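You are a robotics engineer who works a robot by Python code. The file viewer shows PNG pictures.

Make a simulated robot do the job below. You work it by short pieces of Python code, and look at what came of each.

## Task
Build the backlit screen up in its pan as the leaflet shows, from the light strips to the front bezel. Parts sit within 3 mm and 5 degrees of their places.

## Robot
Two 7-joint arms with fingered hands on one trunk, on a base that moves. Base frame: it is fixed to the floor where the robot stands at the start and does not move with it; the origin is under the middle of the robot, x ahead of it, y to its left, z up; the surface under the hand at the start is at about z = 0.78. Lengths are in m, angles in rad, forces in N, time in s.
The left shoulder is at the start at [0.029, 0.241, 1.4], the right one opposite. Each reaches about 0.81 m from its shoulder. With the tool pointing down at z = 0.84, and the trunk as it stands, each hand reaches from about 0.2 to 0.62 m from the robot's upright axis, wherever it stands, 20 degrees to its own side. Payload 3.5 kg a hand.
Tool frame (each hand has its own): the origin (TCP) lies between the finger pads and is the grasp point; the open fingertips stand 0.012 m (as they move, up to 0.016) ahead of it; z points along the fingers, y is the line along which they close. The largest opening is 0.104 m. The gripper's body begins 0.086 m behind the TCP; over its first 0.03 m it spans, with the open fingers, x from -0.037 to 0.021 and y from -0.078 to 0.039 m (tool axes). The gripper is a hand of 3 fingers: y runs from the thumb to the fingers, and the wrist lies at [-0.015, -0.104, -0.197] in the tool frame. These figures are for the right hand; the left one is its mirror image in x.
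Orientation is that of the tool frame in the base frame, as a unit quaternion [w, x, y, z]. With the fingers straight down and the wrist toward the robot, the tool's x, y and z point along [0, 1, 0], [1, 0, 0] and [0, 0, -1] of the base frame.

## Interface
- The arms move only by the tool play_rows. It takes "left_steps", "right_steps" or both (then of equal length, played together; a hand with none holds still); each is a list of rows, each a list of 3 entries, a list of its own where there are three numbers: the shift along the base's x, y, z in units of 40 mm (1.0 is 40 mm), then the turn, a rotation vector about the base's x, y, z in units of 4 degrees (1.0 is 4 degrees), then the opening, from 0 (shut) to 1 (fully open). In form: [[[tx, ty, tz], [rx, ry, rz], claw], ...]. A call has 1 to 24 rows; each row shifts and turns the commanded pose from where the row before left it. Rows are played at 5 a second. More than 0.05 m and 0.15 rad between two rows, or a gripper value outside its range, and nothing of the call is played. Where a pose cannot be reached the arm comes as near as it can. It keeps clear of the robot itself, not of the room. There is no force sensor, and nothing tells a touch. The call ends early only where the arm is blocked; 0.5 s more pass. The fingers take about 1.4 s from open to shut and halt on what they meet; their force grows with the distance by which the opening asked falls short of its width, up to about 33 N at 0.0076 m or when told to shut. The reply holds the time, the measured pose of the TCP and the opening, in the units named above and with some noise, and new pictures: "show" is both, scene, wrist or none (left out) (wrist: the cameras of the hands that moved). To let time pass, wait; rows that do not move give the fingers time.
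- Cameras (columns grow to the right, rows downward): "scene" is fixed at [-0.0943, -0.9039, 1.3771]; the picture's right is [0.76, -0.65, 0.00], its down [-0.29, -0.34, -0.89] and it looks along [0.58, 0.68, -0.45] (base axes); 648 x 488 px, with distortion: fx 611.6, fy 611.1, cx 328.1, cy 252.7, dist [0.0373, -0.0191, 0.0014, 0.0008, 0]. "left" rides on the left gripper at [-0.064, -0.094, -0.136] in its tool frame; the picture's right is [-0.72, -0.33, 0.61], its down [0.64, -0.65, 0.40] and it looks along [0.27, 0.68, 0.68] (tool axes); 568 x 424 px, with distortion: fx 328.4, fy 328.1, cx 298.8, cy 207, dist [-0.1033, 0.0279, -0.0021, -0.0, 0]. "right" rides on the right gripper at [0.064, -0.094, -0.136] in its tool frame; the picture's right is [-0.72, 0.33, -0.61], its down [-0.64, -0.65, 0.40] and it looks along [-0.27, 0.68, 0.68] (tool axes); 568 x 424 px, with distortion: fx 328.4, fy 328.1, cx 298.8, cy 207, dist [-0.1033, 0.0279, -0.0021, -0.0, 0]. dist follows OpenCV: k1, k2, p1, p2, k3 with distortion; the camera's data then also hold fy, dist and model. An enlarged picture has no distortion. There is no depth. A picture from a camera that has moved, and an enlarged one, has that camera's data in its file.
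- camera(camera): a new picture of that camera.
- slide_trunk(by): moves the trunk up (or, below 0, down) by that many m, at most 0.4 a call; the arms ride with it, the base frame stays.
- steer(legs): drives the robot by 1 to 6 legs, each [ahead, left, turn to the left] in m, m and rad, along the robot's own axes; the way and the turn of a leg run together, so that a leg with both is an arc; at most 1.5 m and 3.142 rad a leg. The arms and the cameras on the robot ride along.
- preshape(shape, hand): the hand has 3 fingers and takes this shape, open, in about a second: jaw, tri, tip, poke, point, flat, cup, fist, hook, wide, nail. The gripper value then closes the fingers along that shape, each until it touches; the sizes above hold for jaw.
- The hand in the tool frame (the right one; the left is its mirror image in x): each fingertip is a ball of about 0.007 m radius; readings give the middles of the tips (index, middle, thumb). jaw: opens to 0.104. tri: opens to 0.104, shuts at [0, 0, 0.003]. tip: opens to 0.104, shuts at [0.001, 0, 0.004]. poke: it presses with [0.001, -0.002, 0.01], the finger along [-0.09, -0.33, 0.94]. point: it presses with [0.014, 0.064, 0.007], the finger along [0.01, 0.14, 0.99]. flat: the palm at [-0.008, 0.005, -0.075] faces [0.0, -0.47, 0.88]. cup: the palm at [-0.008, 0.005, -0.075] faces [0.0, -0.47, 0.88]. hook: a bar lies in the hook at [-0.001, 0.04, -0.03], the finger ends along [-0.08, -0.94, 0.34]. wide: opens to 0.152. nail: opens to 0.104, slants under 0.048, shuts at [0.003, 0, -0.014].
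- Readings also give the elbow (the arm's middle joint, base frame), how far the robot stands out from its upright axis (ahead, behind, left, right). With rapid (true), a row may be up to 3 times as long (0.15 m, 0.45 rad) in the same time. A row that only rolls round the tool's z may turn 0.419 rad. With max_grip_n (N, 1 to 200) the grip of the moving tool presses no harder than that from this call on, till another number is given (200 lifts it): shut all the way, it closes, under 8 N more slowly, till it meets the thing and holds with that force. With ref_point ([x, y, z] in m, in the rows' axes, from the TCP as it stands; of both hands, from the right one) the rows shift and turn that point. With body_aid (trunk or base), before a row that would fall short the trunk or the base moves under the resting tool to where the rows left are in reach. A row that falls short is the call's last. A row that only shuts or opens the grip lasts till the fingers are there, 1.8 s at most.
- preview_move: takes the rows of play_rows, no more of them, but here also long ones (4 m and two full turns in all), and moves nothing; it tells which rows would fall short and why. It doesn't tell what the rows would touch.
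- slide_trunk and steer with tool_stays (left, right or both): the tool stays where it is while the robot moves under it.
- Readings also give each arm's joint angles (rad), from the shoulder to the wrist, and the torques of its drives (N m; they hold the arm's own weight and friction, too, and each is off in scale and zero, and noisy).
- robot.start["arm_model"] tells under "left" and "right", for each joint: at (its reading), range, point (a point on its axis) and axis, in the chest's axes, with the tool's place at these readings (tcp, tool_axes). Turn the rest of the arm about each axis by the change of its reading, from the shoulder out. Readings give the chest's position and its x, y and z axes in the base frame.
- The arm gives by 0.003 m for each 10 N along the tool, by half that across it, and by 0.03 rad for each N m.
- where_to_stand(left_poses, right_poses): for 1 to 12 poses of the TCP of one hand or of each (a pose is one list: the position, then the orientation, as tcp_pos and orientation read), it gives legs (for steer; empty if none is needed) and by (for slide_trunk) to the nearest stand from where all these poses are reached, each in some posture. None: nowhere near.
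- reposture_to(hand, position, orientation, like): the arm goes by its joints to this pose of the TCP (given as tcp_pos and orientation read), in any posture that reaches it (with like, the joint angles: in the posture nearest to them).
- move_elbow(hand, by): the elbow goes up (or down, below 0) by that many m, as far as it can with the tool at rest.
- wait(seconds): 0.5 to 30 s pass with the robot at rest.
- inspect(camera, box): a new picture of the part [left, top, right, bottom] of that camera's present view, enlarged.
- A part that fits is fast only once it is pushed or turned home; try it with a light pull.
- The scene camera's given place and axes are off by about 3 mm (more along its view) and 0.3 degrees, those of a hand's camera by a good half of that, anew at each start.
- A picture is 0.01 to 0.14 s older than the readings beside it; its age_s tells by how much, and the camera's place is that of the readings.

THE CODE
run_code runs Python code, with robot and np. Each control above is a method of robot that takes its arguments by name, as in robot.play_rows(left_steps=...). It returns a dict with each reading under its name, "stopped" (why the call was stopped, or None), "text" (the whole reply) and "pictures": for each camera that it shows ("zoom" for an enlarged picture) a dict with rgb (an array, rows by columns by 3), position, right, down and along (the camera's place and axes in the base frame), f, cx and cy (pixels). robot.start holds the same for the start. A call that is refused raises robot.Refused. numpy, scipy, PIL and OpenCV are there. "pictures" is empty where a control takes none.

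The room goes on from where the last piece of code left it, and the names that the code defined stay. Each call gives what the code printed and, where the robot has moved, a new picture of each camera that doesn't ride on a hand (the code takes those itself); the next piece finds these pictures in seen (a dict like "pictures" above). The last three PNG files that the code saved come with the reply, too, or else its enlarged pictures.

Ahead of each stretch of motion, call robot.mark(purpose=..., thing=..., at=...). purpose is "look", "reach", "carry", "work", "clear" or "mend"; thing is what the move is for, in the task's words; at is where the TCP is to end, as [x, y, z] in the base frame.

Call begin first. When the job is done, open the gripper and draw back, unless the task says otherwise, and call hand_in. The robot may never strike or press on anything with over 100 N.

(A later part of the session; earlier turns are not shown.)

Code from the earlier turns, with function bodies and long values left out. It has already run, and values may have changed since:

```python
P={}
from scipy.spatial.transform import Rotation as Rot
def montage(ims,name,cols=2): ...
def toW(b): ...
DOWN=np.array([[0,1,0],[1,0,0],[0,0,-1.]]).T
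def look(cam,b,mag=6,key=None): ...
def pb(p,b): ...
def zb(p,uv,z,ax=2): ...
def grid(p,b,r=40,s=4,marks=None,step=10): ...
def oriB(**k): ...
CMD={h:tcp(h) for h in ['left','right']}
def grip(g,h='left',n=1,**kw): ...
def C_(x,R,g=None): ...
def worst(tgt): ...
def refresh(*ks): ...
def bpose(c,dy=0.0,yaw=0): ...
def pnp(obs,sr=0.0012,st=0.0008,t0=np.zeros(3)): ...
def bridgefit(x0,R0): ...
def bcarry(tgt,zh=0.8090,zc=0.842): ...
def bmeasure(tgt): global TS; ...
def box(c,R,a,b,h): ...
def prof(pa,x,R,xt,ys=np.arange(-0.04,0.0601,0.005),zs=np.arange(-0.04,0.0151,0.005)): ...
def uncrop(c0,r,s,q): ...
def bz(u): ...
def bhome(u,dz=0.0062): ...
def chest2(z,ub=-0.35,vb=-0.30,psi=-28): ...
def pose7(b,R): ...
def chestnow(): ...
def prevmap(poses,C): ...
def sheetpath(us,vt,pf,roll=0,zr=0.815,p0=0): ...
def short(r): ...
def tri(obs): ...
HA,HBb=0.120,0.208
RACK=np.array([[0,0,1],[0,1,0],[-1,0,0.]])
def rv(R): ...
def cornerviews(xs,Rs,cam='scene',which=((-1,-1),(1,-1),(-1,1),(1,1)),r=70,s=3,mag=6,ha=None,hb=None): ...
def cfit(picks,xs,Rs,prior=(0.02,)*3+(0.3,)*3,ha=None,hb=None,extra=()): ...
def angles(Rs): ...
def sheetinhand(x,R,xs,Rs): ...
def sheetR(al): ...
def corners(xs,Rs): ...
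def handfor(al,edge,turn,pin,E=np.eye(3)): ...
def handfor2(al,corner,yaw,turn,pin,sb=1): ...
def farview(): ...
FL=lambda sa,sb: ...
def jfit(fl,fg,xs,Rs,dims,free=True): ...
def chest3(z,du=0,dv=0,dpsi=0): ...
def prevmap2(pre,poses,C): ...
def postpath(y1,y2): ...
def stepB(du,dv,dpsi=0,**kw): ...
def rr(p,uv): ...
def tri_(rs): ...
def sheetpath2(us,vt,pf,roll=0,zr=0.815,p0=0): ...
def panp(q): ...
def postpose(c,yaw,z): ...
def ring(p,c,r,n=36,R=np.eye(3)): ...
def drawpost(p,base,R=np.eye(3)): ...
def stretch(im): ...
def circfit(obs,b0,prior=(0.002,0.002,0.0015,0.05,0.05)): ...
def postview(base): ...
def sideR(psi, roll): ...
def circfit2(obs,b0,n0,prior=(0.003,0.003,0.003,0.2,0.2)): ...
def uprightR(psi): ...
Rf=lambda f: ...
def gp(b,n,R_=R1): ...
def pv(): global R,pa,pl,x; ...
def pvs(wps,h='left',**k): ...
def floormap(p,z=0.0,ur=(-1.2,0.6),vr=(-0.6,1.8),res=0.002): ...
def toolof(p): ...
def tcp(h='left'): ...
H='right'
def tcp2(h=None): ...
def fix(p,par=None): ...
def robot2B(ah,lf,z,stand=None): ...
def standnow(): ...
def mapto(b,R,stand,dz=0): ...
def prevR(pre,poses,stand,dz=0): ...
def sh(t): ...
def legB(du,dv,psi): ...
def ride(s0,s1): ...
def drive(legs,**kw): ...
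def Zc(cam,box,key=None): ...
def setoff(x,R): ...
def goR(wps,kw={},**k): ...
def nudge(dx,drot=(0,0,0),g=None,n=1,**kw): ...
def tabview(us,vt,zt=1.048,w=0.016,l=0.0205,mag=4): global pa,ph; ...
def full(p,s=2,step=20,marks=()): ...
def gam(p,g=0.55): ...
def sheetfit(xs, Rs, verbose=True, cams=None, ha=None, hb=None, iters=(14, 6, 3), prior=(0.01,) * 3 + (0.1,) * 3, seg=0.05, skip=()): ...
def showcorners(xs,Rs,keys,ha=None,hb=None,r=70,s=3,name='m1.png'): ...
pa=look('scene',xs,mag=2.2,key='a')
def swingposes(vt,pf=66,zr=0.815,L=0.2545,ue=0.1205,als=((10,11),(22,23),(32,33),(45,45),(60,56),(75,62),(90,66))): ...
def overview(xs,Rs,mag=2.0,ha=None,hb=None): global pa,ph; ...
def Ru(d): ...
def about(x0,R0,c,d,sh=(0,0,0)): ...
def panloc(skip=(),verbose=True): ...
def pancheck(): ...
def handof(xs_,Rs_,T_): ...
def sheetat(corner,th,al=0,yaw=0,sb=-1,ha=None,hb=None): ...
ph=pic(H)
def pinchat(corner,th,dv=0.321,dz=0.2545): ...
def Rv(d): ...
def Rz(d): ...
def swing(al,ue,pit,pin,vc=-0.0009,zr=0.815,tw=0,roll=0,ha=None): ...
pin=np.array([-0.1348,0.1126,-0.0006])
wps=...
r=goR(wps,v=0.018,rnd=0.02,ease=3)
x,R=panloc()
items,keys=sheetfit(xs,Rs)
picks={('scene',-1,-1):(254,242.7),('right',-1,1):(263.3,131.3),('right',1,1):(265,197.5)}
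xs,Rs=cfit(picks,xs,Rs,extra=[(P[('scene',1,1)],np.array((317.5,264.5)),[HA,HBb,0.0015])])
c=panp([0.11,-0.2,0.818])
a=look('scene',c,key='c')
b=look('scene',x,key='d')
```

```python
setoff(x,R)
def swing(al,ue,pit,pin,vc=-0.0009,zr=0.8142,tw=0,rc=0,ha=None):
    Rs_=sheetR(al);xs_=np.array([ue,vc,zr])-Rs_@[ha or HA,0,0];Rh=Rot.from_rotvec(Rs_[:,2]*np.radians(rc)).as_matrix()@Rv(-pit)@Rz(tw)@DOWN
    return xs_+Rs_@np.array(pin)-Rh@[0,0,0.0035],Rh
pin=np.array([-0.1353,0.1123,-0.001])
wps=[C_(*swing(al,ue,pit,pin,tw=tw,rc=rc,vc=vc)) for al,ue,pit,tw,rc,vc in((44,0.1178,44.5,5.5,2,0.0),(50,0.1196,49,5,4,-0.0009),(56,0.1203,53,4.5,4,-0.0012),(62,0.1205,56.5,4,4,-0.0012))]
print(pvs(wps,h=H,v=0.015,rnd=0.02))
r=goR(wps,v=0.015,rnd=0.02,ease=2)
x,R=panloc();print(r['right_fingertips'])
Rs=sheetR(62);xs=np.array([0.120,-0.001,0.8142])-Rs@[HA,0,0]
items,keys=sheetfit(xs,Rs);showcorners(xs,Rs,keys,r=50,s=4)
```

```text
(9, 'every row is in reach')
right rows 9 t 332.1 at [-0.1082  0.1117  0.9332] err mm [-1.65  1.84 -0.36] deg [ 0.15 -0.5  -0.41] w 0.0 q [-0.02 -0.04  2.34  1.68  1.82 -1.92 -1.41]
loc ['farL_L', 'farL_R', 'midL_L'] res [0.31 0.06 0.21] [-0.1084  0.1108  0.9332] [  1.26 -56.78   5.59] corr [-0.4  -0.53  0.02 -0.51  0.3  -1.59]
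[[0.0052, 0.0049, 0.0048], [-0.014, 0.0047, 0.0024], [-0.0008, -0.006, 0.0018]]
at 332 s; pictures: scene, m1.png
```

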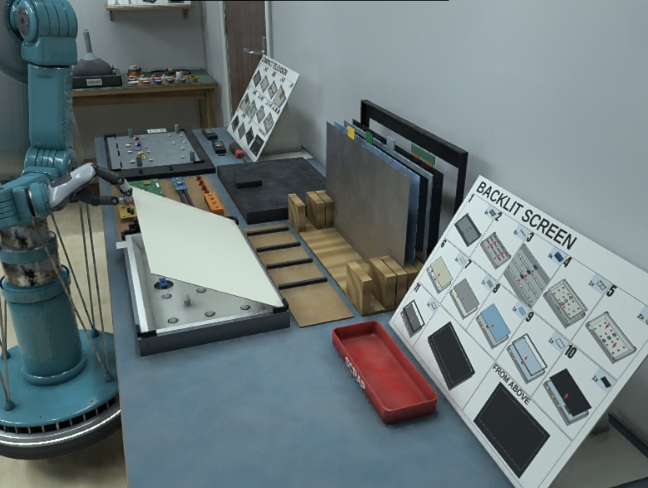

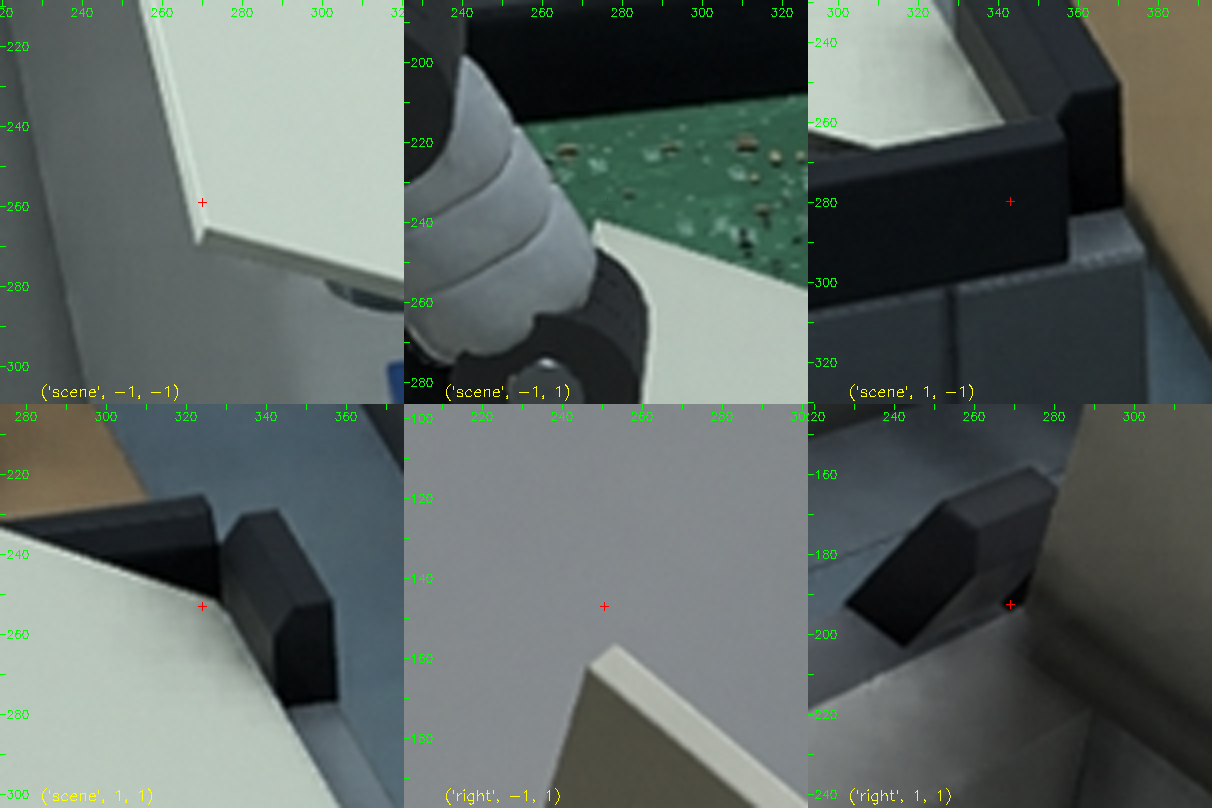

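```python
picks={('scene',-1,-1):(268.5,269.7),('right',-1,1):(246.7,162),('right',1,1):(273.3,193.5)}
xs,Rs=cfit(picks,xs,Rs,extra=[(P[('scene',1,1)],np.array((328,252.)),[HA,HBb,0.0015]),(P[('scene',-1,1)],np.array((273.7,239.7)),[-HA,HBb,0.0015])]);T_=sheetinhand(x,R,xs,Rs);corners(xs,Rs)
b=look('scene',x,key='d');d=look(H,x,mag=5,key='e')
montage([grid(b,x,75,4,marks=[]),grid(d,x,150,2,marks=[],step=20)],'m1.png')
setoff(x,R)
wps=[C_(*swing(al,ue,pit,pin,tw=tw,rc=rc,vc=vc)) for al,ue,pit,tw,rc,vc in((70,0.1205,60,3,2,-0.001),(78,0.1205,63,2.5,1,-0.001),(85,0.1205,65,2,0,-0.001),(90,0.1205,66,2,0,-0.001))]
print(pvs(wps,h=H,v=0.015,rnd=0.02))
```

```text
fit res mm [0.03 0.25 0.37 0.73 0.49]
sheet [ 0.0135 -0.0025  0.8697] (np.float64(62.72), array([-0.04, -0.  ,  0.07])) pinch in sheet mm [-134.   113.7    0.4] turn in hand [-3.79 -5.89 -3.88]
(-1, -1) [-0.0929 -0.2106  0.9248]
(1, -1) [ 0.1204 -0.2104  0.8148]
(-1, 1) [-0.0933  0.2054  0.9245]
(1, 1) [0.12   0.2056 0.8145]
(11, 'every row is in reach')
at 332 s; pictures: scene, m1.png
```

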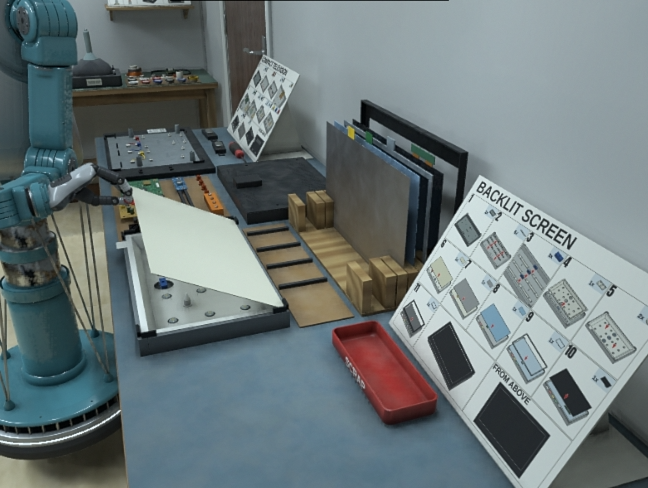

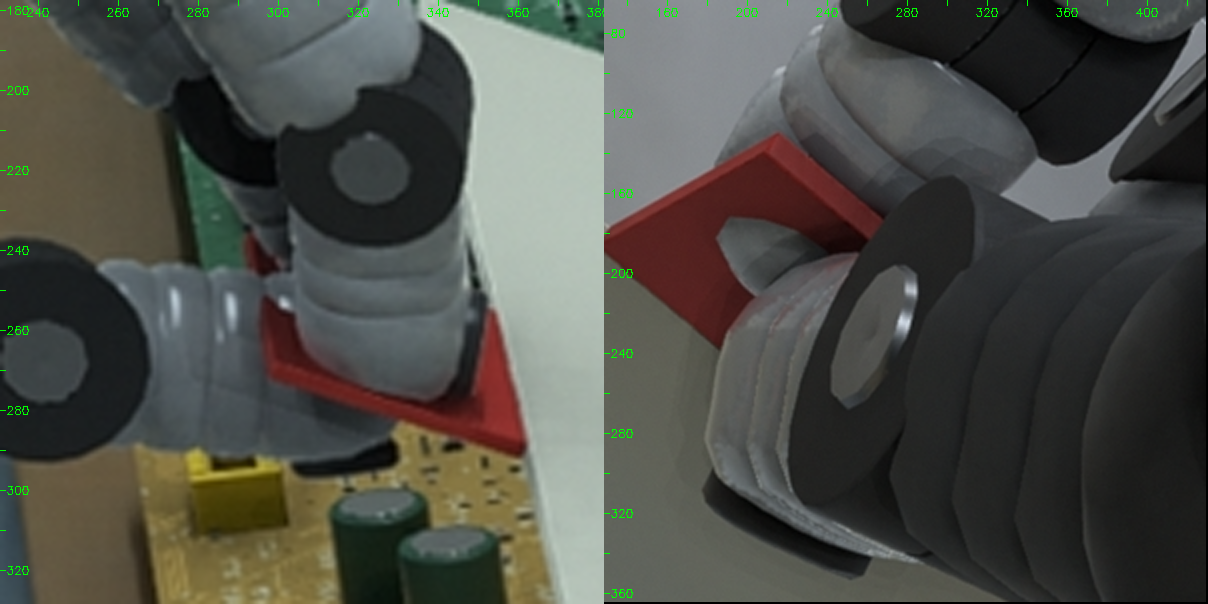

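```python
pin=np.array([-0.1342,0.1130,0.0])
wps=[C_(*swing(al,ue,pit,pin,tw=tw,rc=rc,vc=vc,zr=0.8146)) for al,ue,pit,tw,rc,vc in((70,0.1205,60,3,2,-0.0012),(78,0.1205,63,2.5,1,-0.001),(84,0.1205,65,2,0,-0.001),(87.5,0.1205,65.5,2,0,-0.001))]
r=goR(wps,v=0.015,rnd=0.02,ease=2.5)
x,R=tcp2();print(x,r['right_fingertips'])
Rs=sheetR(87.5);xs=np.array([0.1205,-0.001,0.8146])-Rs@[HA,0,0]
def panviews(zs,xt=None,name='m1.png'):
    ims=[]
    for sa,sb in((-1,1),(1,1),(-1,-1),(1,-1)):
        c=panp([sa*0.118,sb*0.203,zs]);p=look('scene',c,key=('g',sa,sb));ims.append(grid(gam(p,0.75),c,54,4,marks=[]))
    if xt is not None:
        p=look('scene',xt,key='t');ims.insert(2,grid(gam(p,0.85),xt,72,3,marks=[]))
        p=look(H,xt,mag=3,key='th');ims.append(grid(gam(p,0.85),xt,108,2,marks=[],step=20))
    montage(ims,name,cols=3 if xt is not None else 2)
panviews(0.818,x)
```

```text
right rows 10 t 334.6 at [-0.1345  0.1124  0.8266] err mm [ 0.23  1.34 -0.87] deg [ 0.07 -0.82 -0.19] w 0.0 q [-0.13 -0.02  2.29  1.03  1.86 -1.98 -1.95]
[-0.1352  0.1124  0.8283] [[0.0052, 0.003, 0.0034], [-0.0137, 0.0048, 0.003], [-0.0021, -0.0072, 0.0033]]
at 335 s; pictures: scene, m1.png
```

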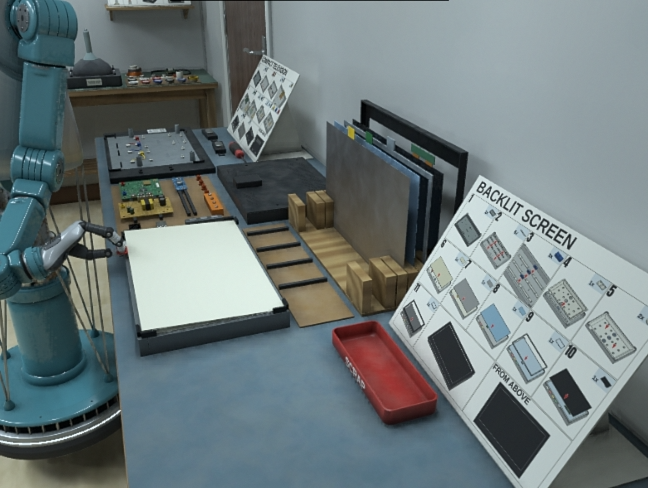

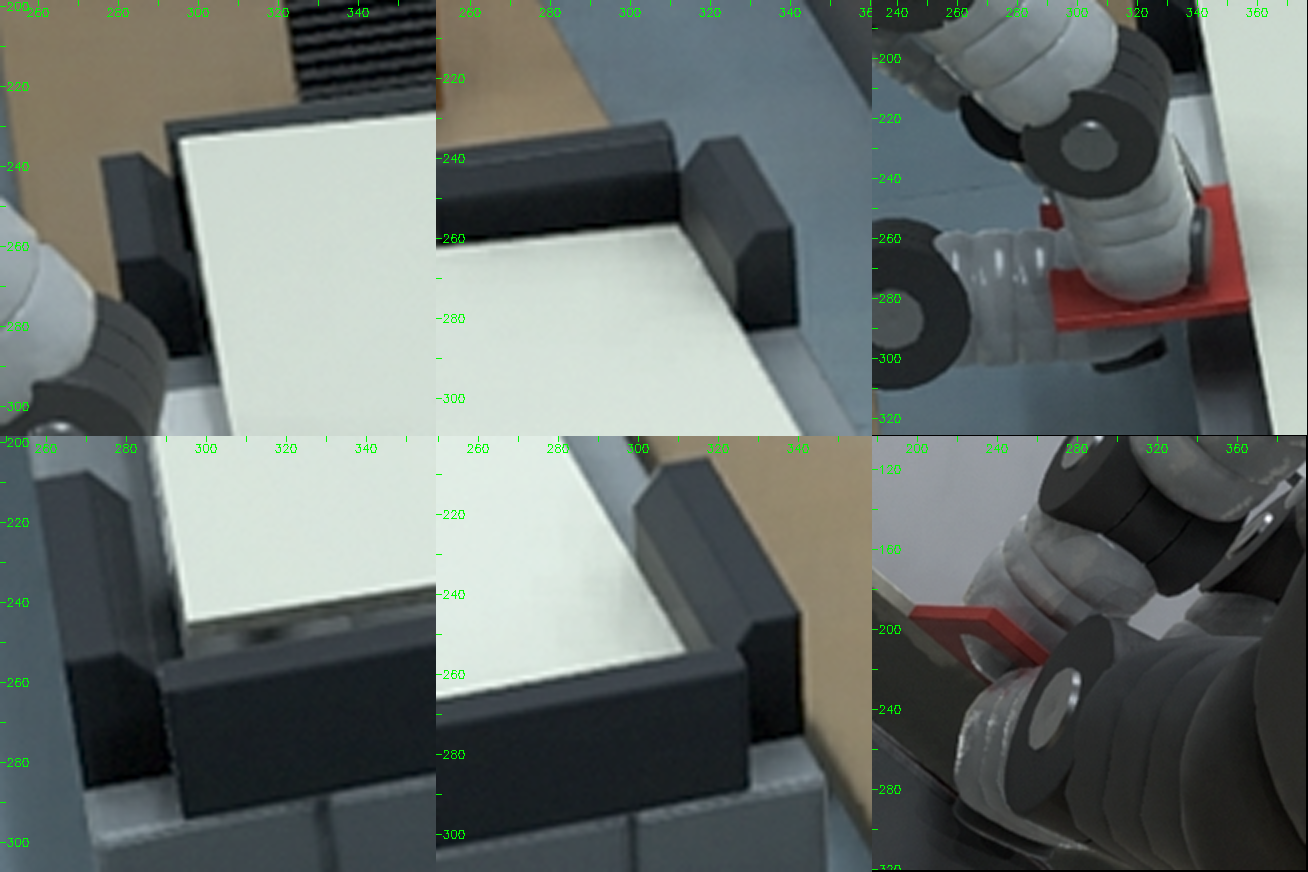

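```python
for z in(0.8255,0.8266):print(zb(P[('g',-1,-1)],(295.5,245),z),zb(P[('g',-1,1)],(295.3,233.3),z))
print(zb(P[('g',1,1)],(310.5,256.5),0.816))
r=goR([C_(*swing(90,0.1203,66,pin,tw=2,vc=-0.0013,zr=0.8143))],n=4)
x,R=tcp2();print(x,r['right_fingertips'],r['right_joint torques']);panviews(0.818,x)
```

```text
[-0.1188 -0.2113  0.8255] [-0.12    0.204   0.8255]
[-0.1188 -0.2131  0.8266] [-0.12    0.2015  0.8266]
[0.1203 0.2049 0.816 ]
right rows 4 t 335.8 at [-0.1355  0.1111  0.8194] err mm [-0.3   0.35  3.35] deg [-0.31 -1.1  -0.15] w 0.0 q [-0.18 -0.03  2.2   0.94  1.92 -1.96 -2.03]
[-0.1357  0.1115  0.8201] [[0.0046, 0.0041, 0.003], [-0.0137, 0.0048, 0.003], [-0.0021, -0.0072, 0.0033]] [-6.23, 2.76, 0.64, 2.25, -0.99, 1.27, 0.03]
at 336 s; pictures: scene, m1.png
```

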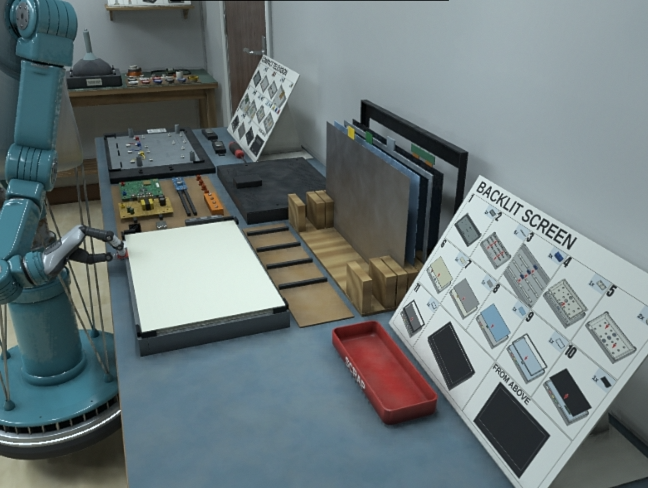

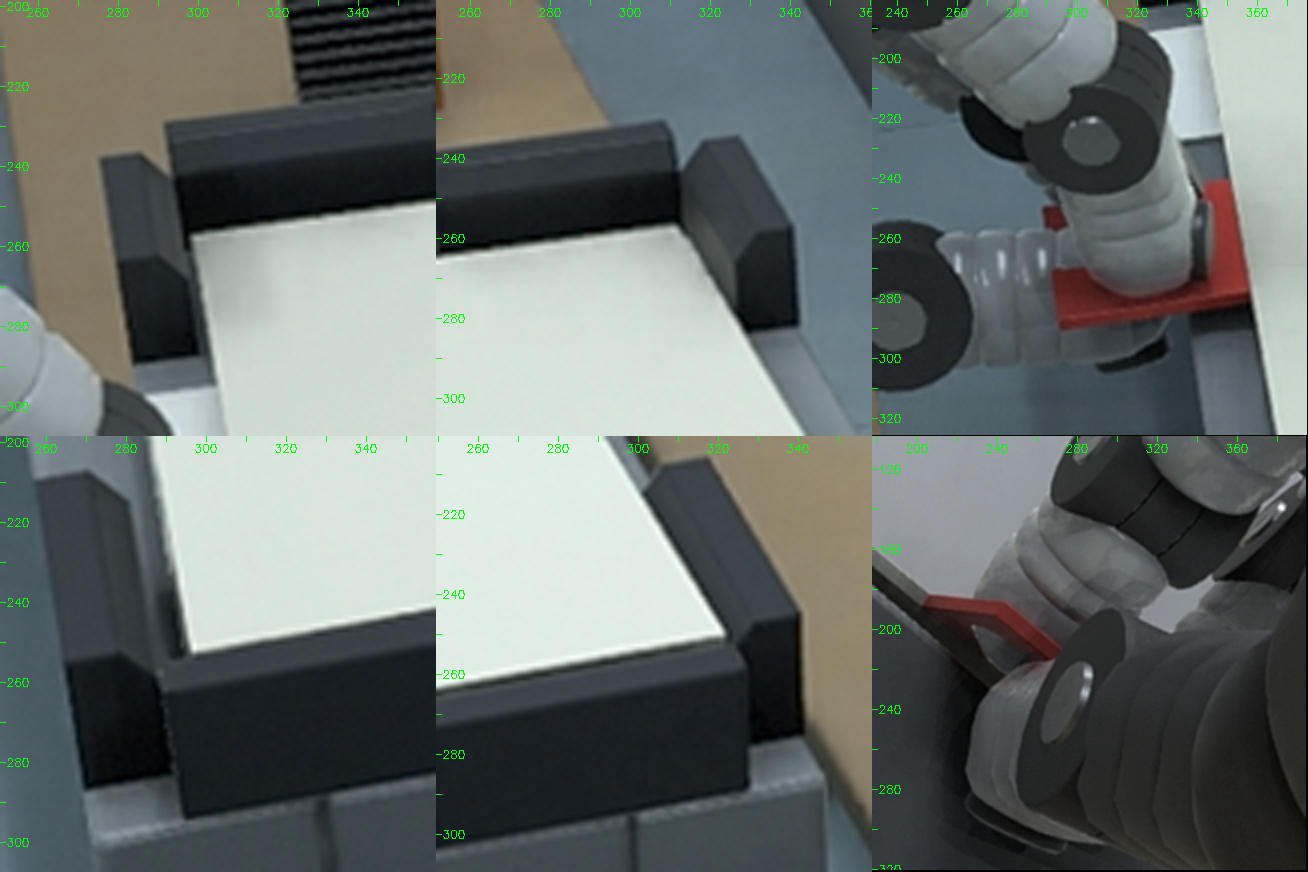

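```python
for z in(0.822,0.823,0.824,0.825):print(z,zb(P[('g',-1,-1)],(296.5,253),z),zb(P[('g',1,-1)],(321.5,250.5),z))
print('left',zb(P[('g',-1,1)],(298.5,257.5),0.816),zb(P[('g',1,1)],(310.5,256.7),0.816))
g=P[('g',-1,-1)];print('guide top: near end',zb(g,(289,255),0.8235),zb(g,(290,263),0.8235),'near guide top',zb(g,(265.5,255),0.8235),zb(g,(277,253),0.8235),zb(g,(269.5,207.5),0.8235))
g=P[('g',-1,1)];print('left guide top',zb(g,(291.5,229.5),0.8235),zb(g,(292.5,234.5),0.8235),'face top',zb(g,(294,243),0.8185))
g=P[('g',1,1)];print('far left guide top',zb(g,(309,231),0.8235),'face top',zb(g,(311.5,243),0.8185))
g=P[('g',1,-1)];print('far right guide top',zb(g,(325.5,254),0.8235),zb(g,(327,259),0.8235))
ims=[grid(gam(P[('g',-1,-1)],0.6),(292,250),30,10,marks=[],step=5),grid(gam(P[('g',1,-1)],0.6),(318,248),30,10,marks=[],step=5)];montage(ims,'m1.png')
```

```text
0.822 [-0.1189 -0.2098  0.822 ] [ 0.1225 -0.2093  0.822 ]
0.823 [-0.1189 -0.2114  0.823 ] [ 0.1221 -0.2109  0.823 ]
0.824 [-0.1189 -0.213   0.824 ] [ 0.1216 -0.2125  0.824 ]
0.825 [-0.1189 -0.2146  0.825 ] [ 0.1212 -0.2141  0.825 ]
left [-0.1202  0.2037  0.816 ] [0.1202 0.2047 0.816 ]
guide top: near end [-0.1209 -0.2125  0.8235] [-0.1209 -0.2166  0.8235] near guide top [-0.1268 -0.2104  0.8235] [-0.1238 -0.2104  0.8235] [-0.1238 -0.1866  0.8235]
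left guide top [-0.1211  0.2127  0.8235] [-0.121   0.208   0.8235] face top [-0.121   0.2117  0.8185]
far left guide top [0.1218 0.2123 0.8235] face top [0.1224 0.212  0.8185]
far right guide top [ 0.1224 -0.214   0.8235] [ 0.122  -0.2168  0.8235]
at 336 s; pictures: m1.png
```

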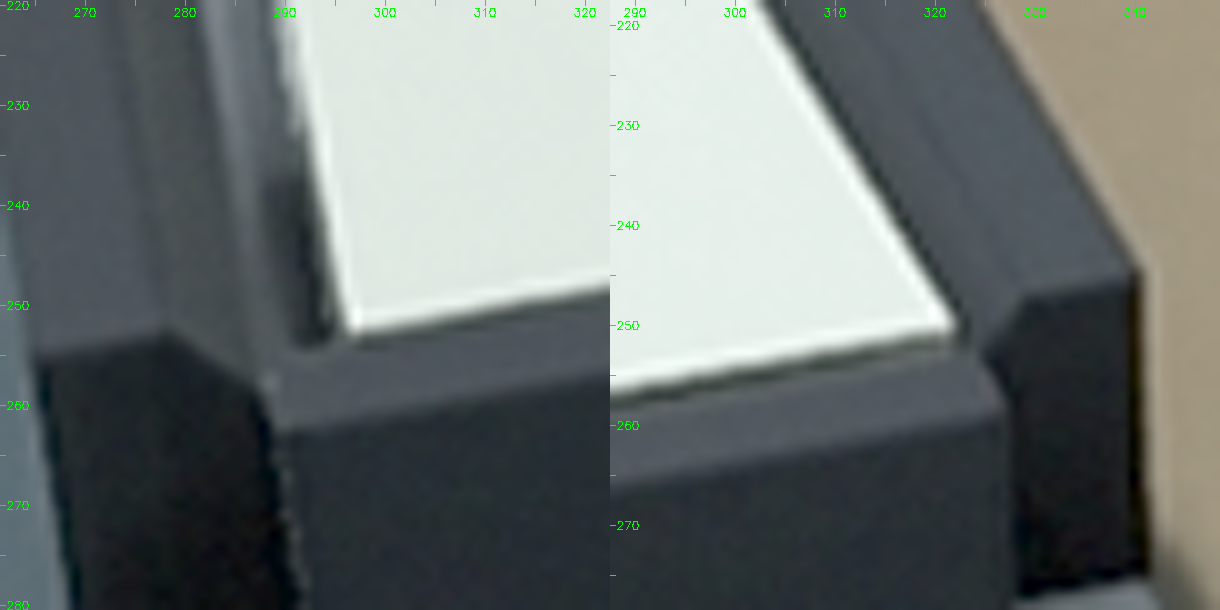

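```python
robot.mark(purpose='work',thing='diffuser (red tab)',at=[float(t) for t in toW([-0.136,0.1145,0.817])])
x0,R0=CMD[H]
r=goR([(x0+[-0.0004,0.0018,0.0012],R0),(x0+[-0.0004,0.0033,0.0008],R0)],n=3,rnd=0.001)
x,R=tcp2();print(x,r['right_fingertips'],r['right_joint torques']);panviews(0.818,x)
```

```text
right rows 3 t 336.7 at [-0.1364  0.1132  0.8178] err mm [-0.83 -0.87  0.91] deg [-0.11 -0.77 -0.35] w 0.0 q [-0.18 -0.04  2.2   0.95  1.92 -1.95 -2.02]
[-0.1361  0.1122  0.8182] [[0.0046, 0.0041, 0.003], [-0.0137, 0.0048, 0.003], [-0.0022, -0.0079, 0.0031]] [-6.4, 1.78, 0.66, 3.46, -0.03, -0.41, 0.22]
at 337 s; pictures: scene, m1.png
```

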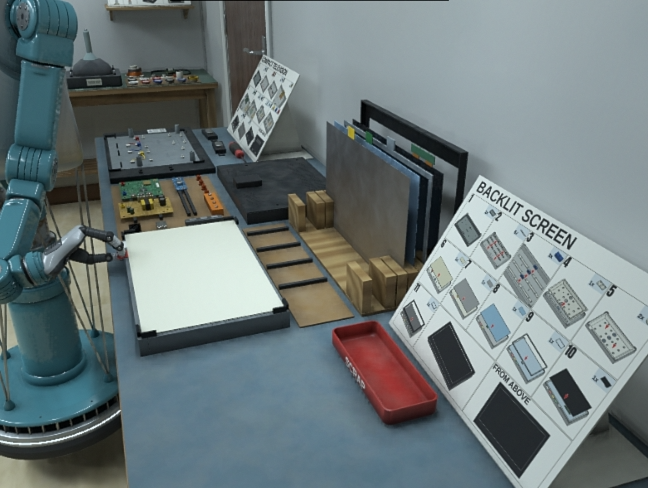

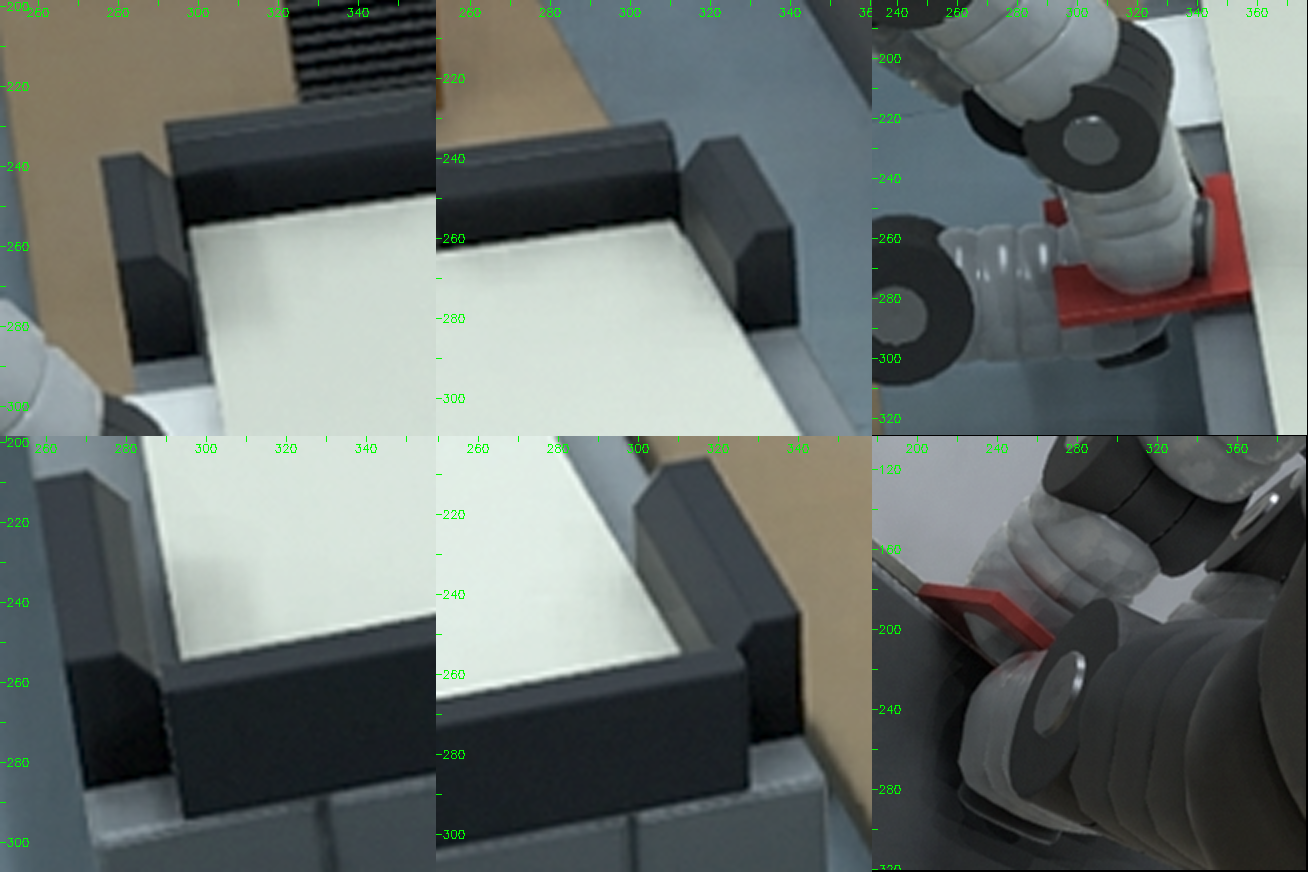

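```python
x0,R0=CMD[H]
def backout(us,vt,zt=1.077,g=0.15):
    x0,R0=CMD[H]
    return [(x0+[-0.026,0,0.0],R0,0.12),(x0+[-0.024,0,0.05],Rv(-60)@DOWN,g),([-0.04,0.6*x0[1]+0.4*vt,1.0],Rv(-38)@DOWN,g),([0.17,vt,1.09],Rv(-8)@DOWN,g),([us,vt,zt],oriB(),g)]
wps=backout(0.352,0.0605);print(pvs(wps,h=H,rnd=[0.006,0.02,0.06,0.06]))
robot.mark(purpose='clear',thing='diffuser (red tab)',at=[float(t) for t in toW(x0+[-0.026,0,0])])
r=grip(0.11,h=H)
x,R=tcp2();print(x,r['right_fingertips']);panviews(0.818,x)
```

```text
(19, 'every row is in reach')
right rows 1 t 337.9 at [-0.1363  0.1141  0.8172] err mm [-0.71  0.04  0.35] deg [ 0.21 -0.27  0.07] w 0.0134 q [-0.18 -0.04  2.19  0.95  1.91 -1.95 -2.02]
[-0.1366  0.1138  0.8173] [[0.0066, 0.0131, 0.0038], [-0.0136, 0.012, 0.0029], [-0.0006, -0.0139, 0.0025]]
at 338 s; pictures: scene, m1.png
```

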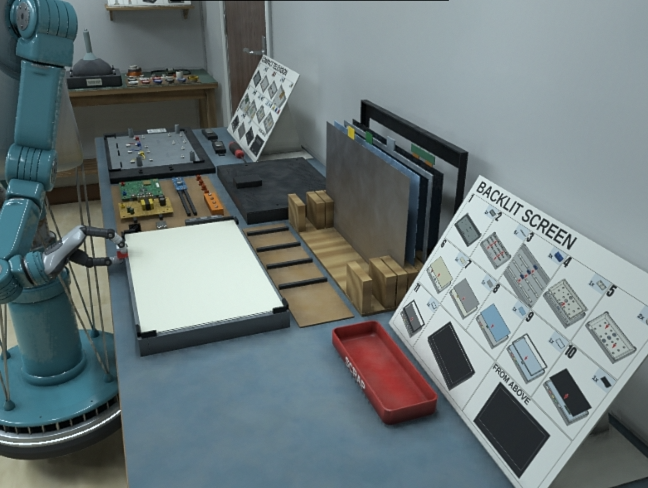

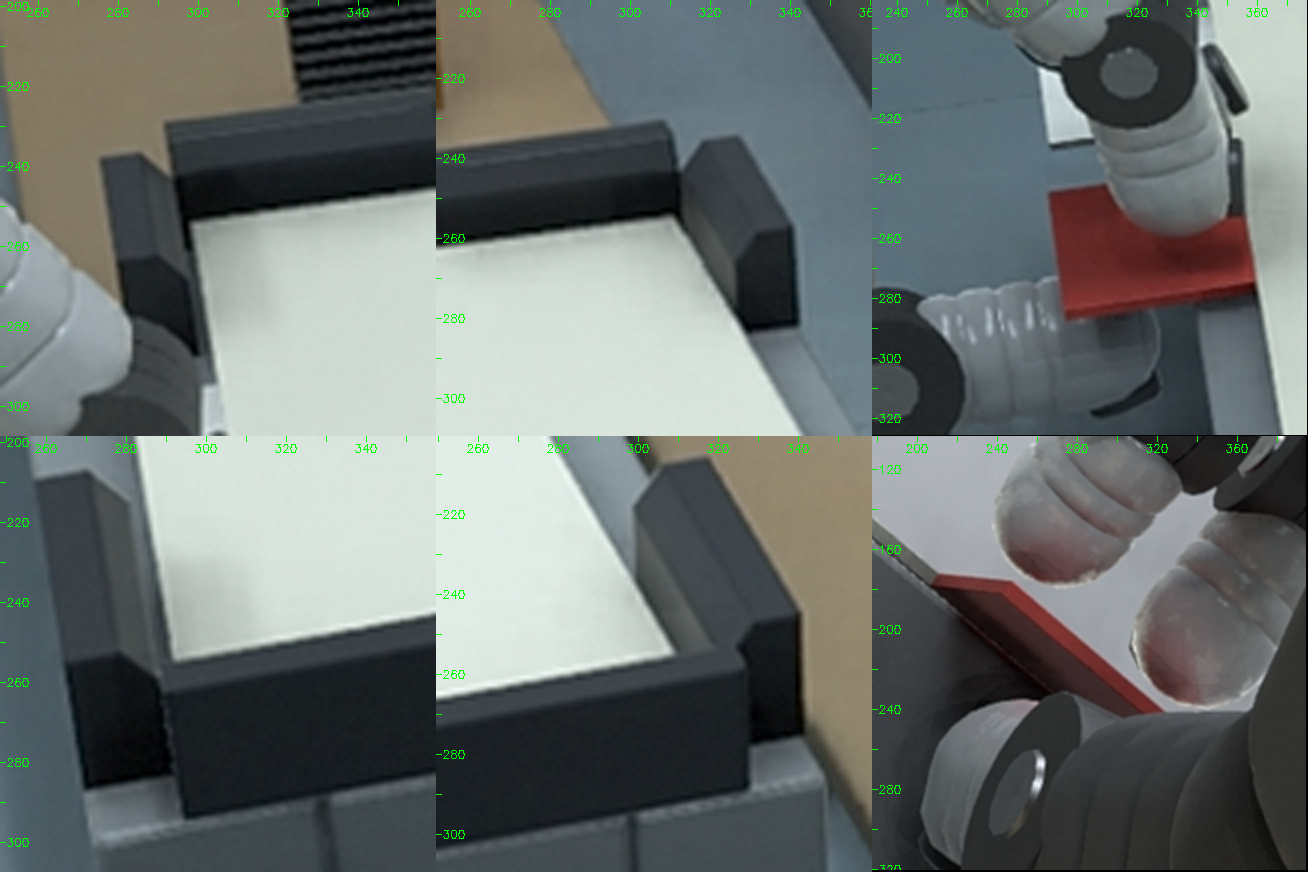

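```python
robot.mark(purpose='reach',thing='grey sheet (yellow tab)',at=[float(t) for t in toW([0.351,0.0615,1.044])])
r=goR(wps,rnd=[0.006,0.02,0.06,0.06])
x,R=tcp2();print(x,rv(R@DOWN.T))
tabview(0.3503,0.059,zt=1.0475)
panviews(0.818,name='m2.png')
```

```text
right rows 19 t 342.5 at [0.3498 0.0595 1.0753] err mm [-2.2  -1.01 -1.72] deg [ 0.27 -0.11 -0.04] w 0.0166 q [ 0.84  1.3  -0.02  0.77  1.08 -1.29 -0.33]
[0.3503 0.0593 1.0756] [ 0.27 -0.11 -0.04]
at 342 s; pictures: scene, m1.png, m2.png
```

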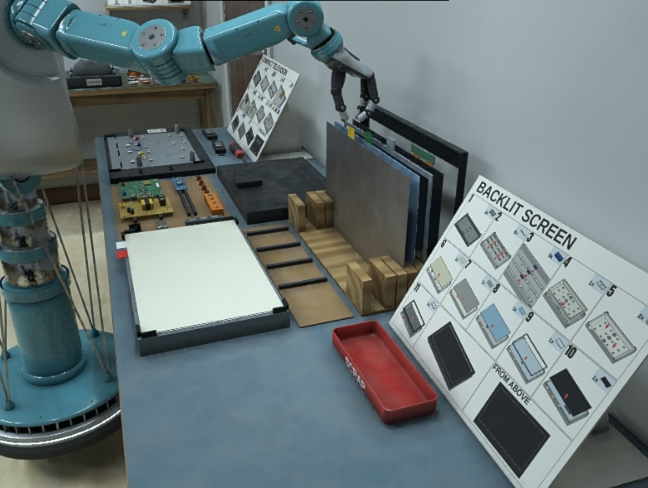

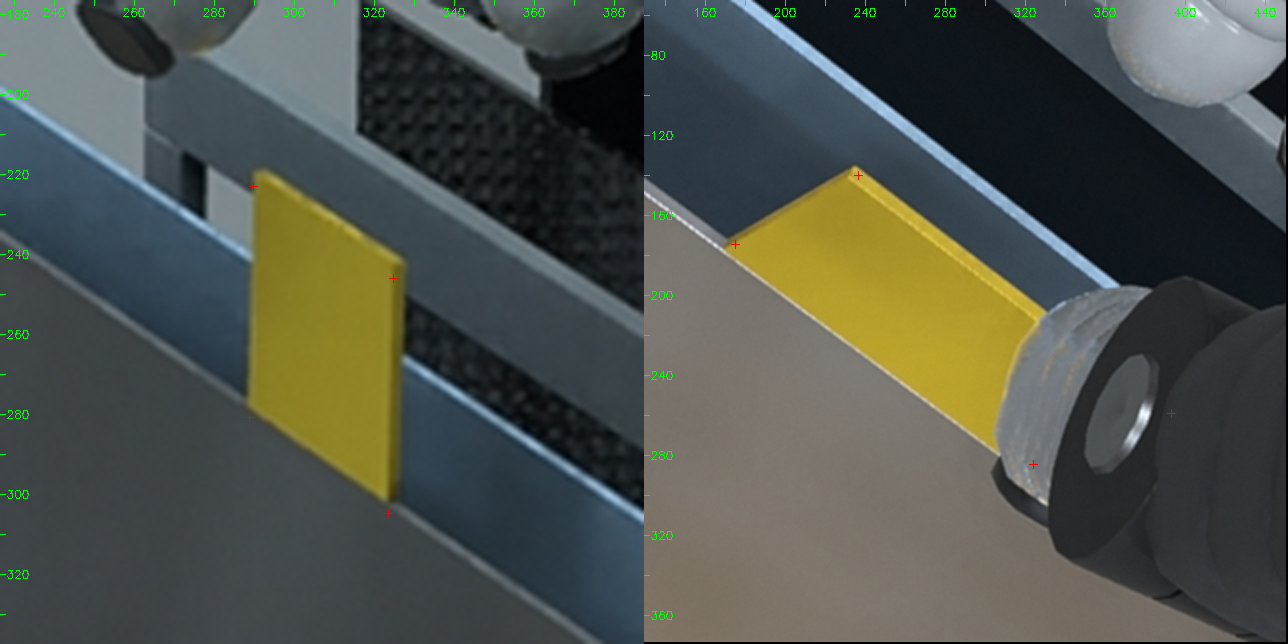

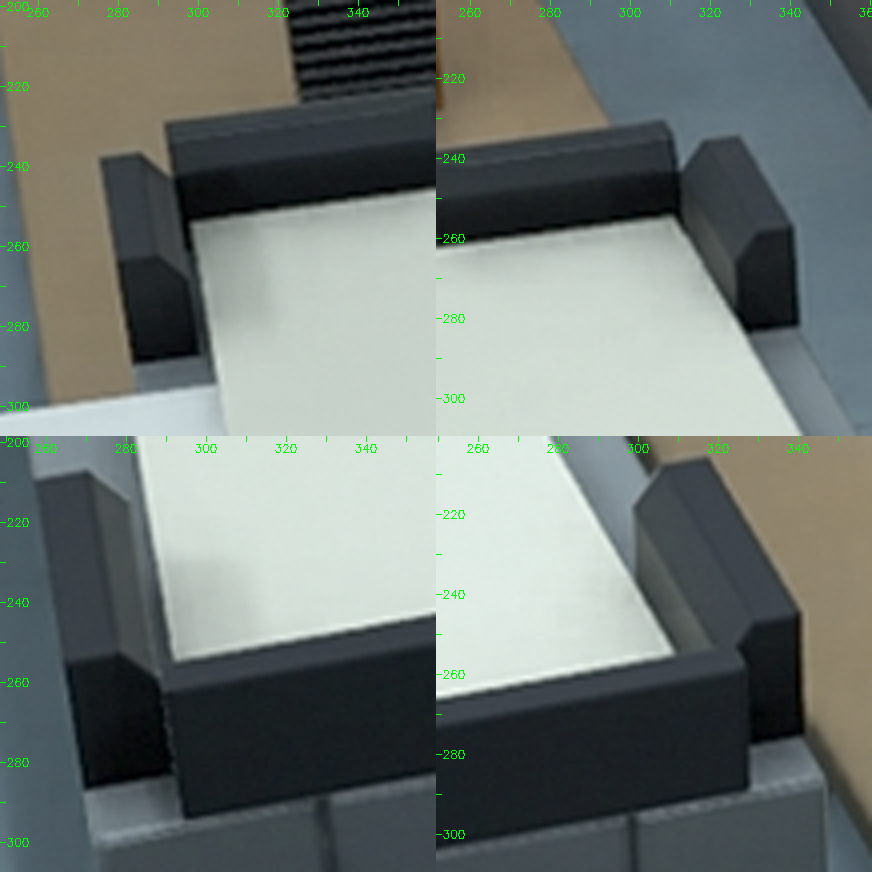

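```python
X,e=tri([(pa,(290,219.7)),(ph,(231,139.5))]);print(X,e,zb(pa,(325,242.7),X[0],ax=0))
setoff(x,R)
xg=np.array([X[0]+0.0012,X[1]-0.016+0.0025,X[2]-0.0040]);print(xg)
r=goR([C_(xg+[0,0,0.016],oriB()),C_(xg,oriB())],n=4,rnd=0.006)
x,R=tcp2();print(((x-xg)*1000).round(1),rv(R@DOWN.T),r['right_fingertips'])
tabview(X[0],X[1]-0.016,zt=X[2])
```

```text
[0.35   0.0759 1.0483] 1.1596166853843348 [0.35   0.0426 1.0488]
[0.3512 0.0624 1.0443]
right rows 4 t 343.6 at [0.3518 0.0636 1.0459] err mm [-1.14  0.04  0.29] deg [ 0.09 -0.13 -0.04] w 0.0166 q [ 0.68  1.29  0.06  0.8   1.11 -1.22 -0.3 ]
[0.6 0.8 1.9] [-0.18 -0.02  0.  ] [[0.006, 0.0131, 0.0043], [-0.0108, 0.0145, 0.0042], [0.0004, -0.0162, 0.0027]]
at 344 s; pictures: scene, m1.png
```

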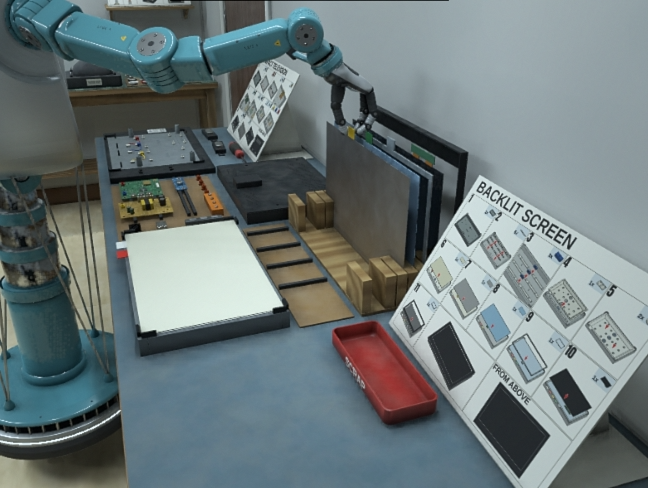

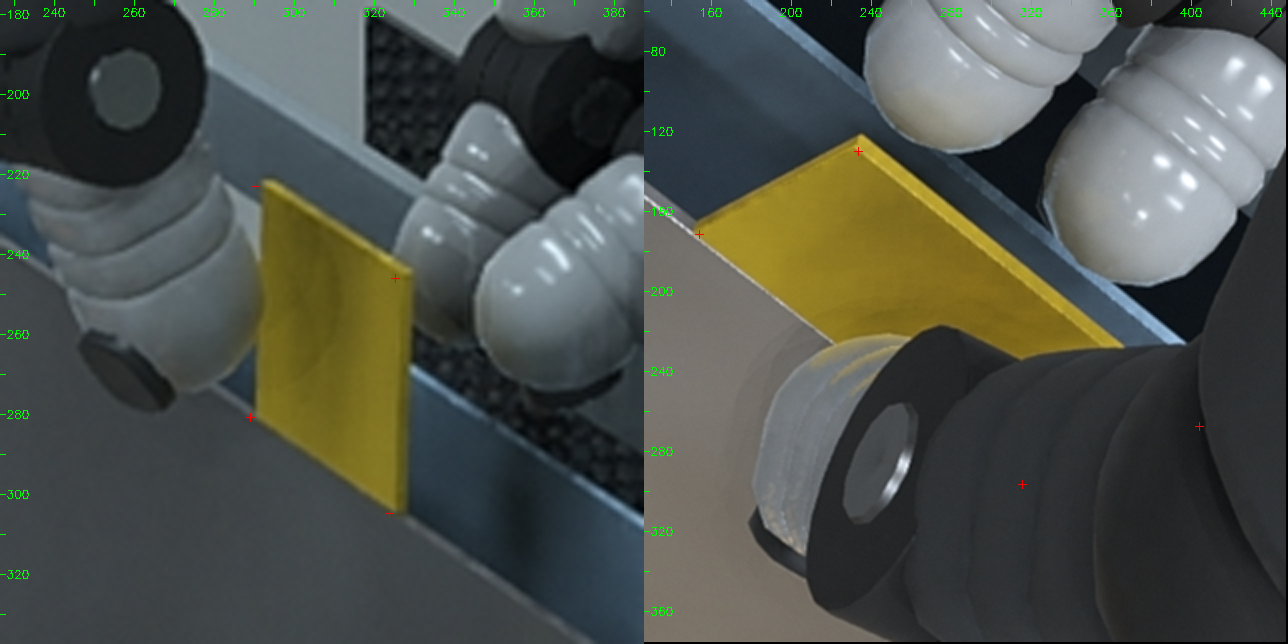

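```python
r=nudge([-0.0003,-0.0005,-0.0015],g=0.08,n=1)
r=grip(0.0,h=H)
xa,Ra=tcp2();print(xa,r['right_fingertips'])
robot.mark(purpose='carry',thing='grey sheet (yellow tab)',at=[float(t) for t in toW([-0.136,0.061,0.819])])
x0,R0=CMD[H]
wps=[(x0+[0,0,0.09],Ru(-1.5)@R0)];print(pvs(wps,h=H,v=0.016,ease=3))
r=goR(wps,v=0.016,ease=3)
x,R=tcp2();print(x,rv(R@DOWN.T),r['right_fingertips'])
xs=np.array([0.3503,0,0.907])+(x-xa);Rs=RACK.copy()
items,keys=sheetfit(xs,Rs);showcorners(xs,Rs,keys,r=70,s=3);overview(xs,Rs,mag=2)
```

```text
right rows 1 t 344.3 at [0.3521 0.0627 1.0454] err mm [-0.57 -0.3   1.22] deg [-0.05 -0.05 -0.06] w 0.0126 q [ 0.68  1.29  0.06  0.8   1.11 -1.22 -0.3 ]
right rows 1 t 345.1 at [0.3513 0.0628 1.0442] err mm [-1.36 -0.2   0.08] deg [ 0.11 -0.08 -0.13] w 0.0055 q [ 0.68  1.29  0.06  0.8   1.11 -1.22 -0.31]
[0.3512 0.0628 1.0446] [[0.0051, 0.0049, 0.0018], [-0.0111, 0.0059, 0.0009], [0.0017, -0.0047, 0.0012]]
(9, 'every row is in reach')
right rows 9 t 347.2 at [0.3527 0.0639 1.1334] err mm [ 0.04  0.9  -0.74] deg [ 0.07 -0.26  0.21] w 0.005 q [ 1.21  1.28 -0.17  0.75  0.9  -1.43 -0.35]
[0.3525 0.0637 1.1344] [-1.7  -0.15  0.25] [[0.0051, 0.0049, 0.0018], [-0.0111, 0.0062, 0.0018], [-0.0005, -0.0044, 0.0006]]
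at 347 s; pictures: scene, m1.png, m2.png, m3.png
```

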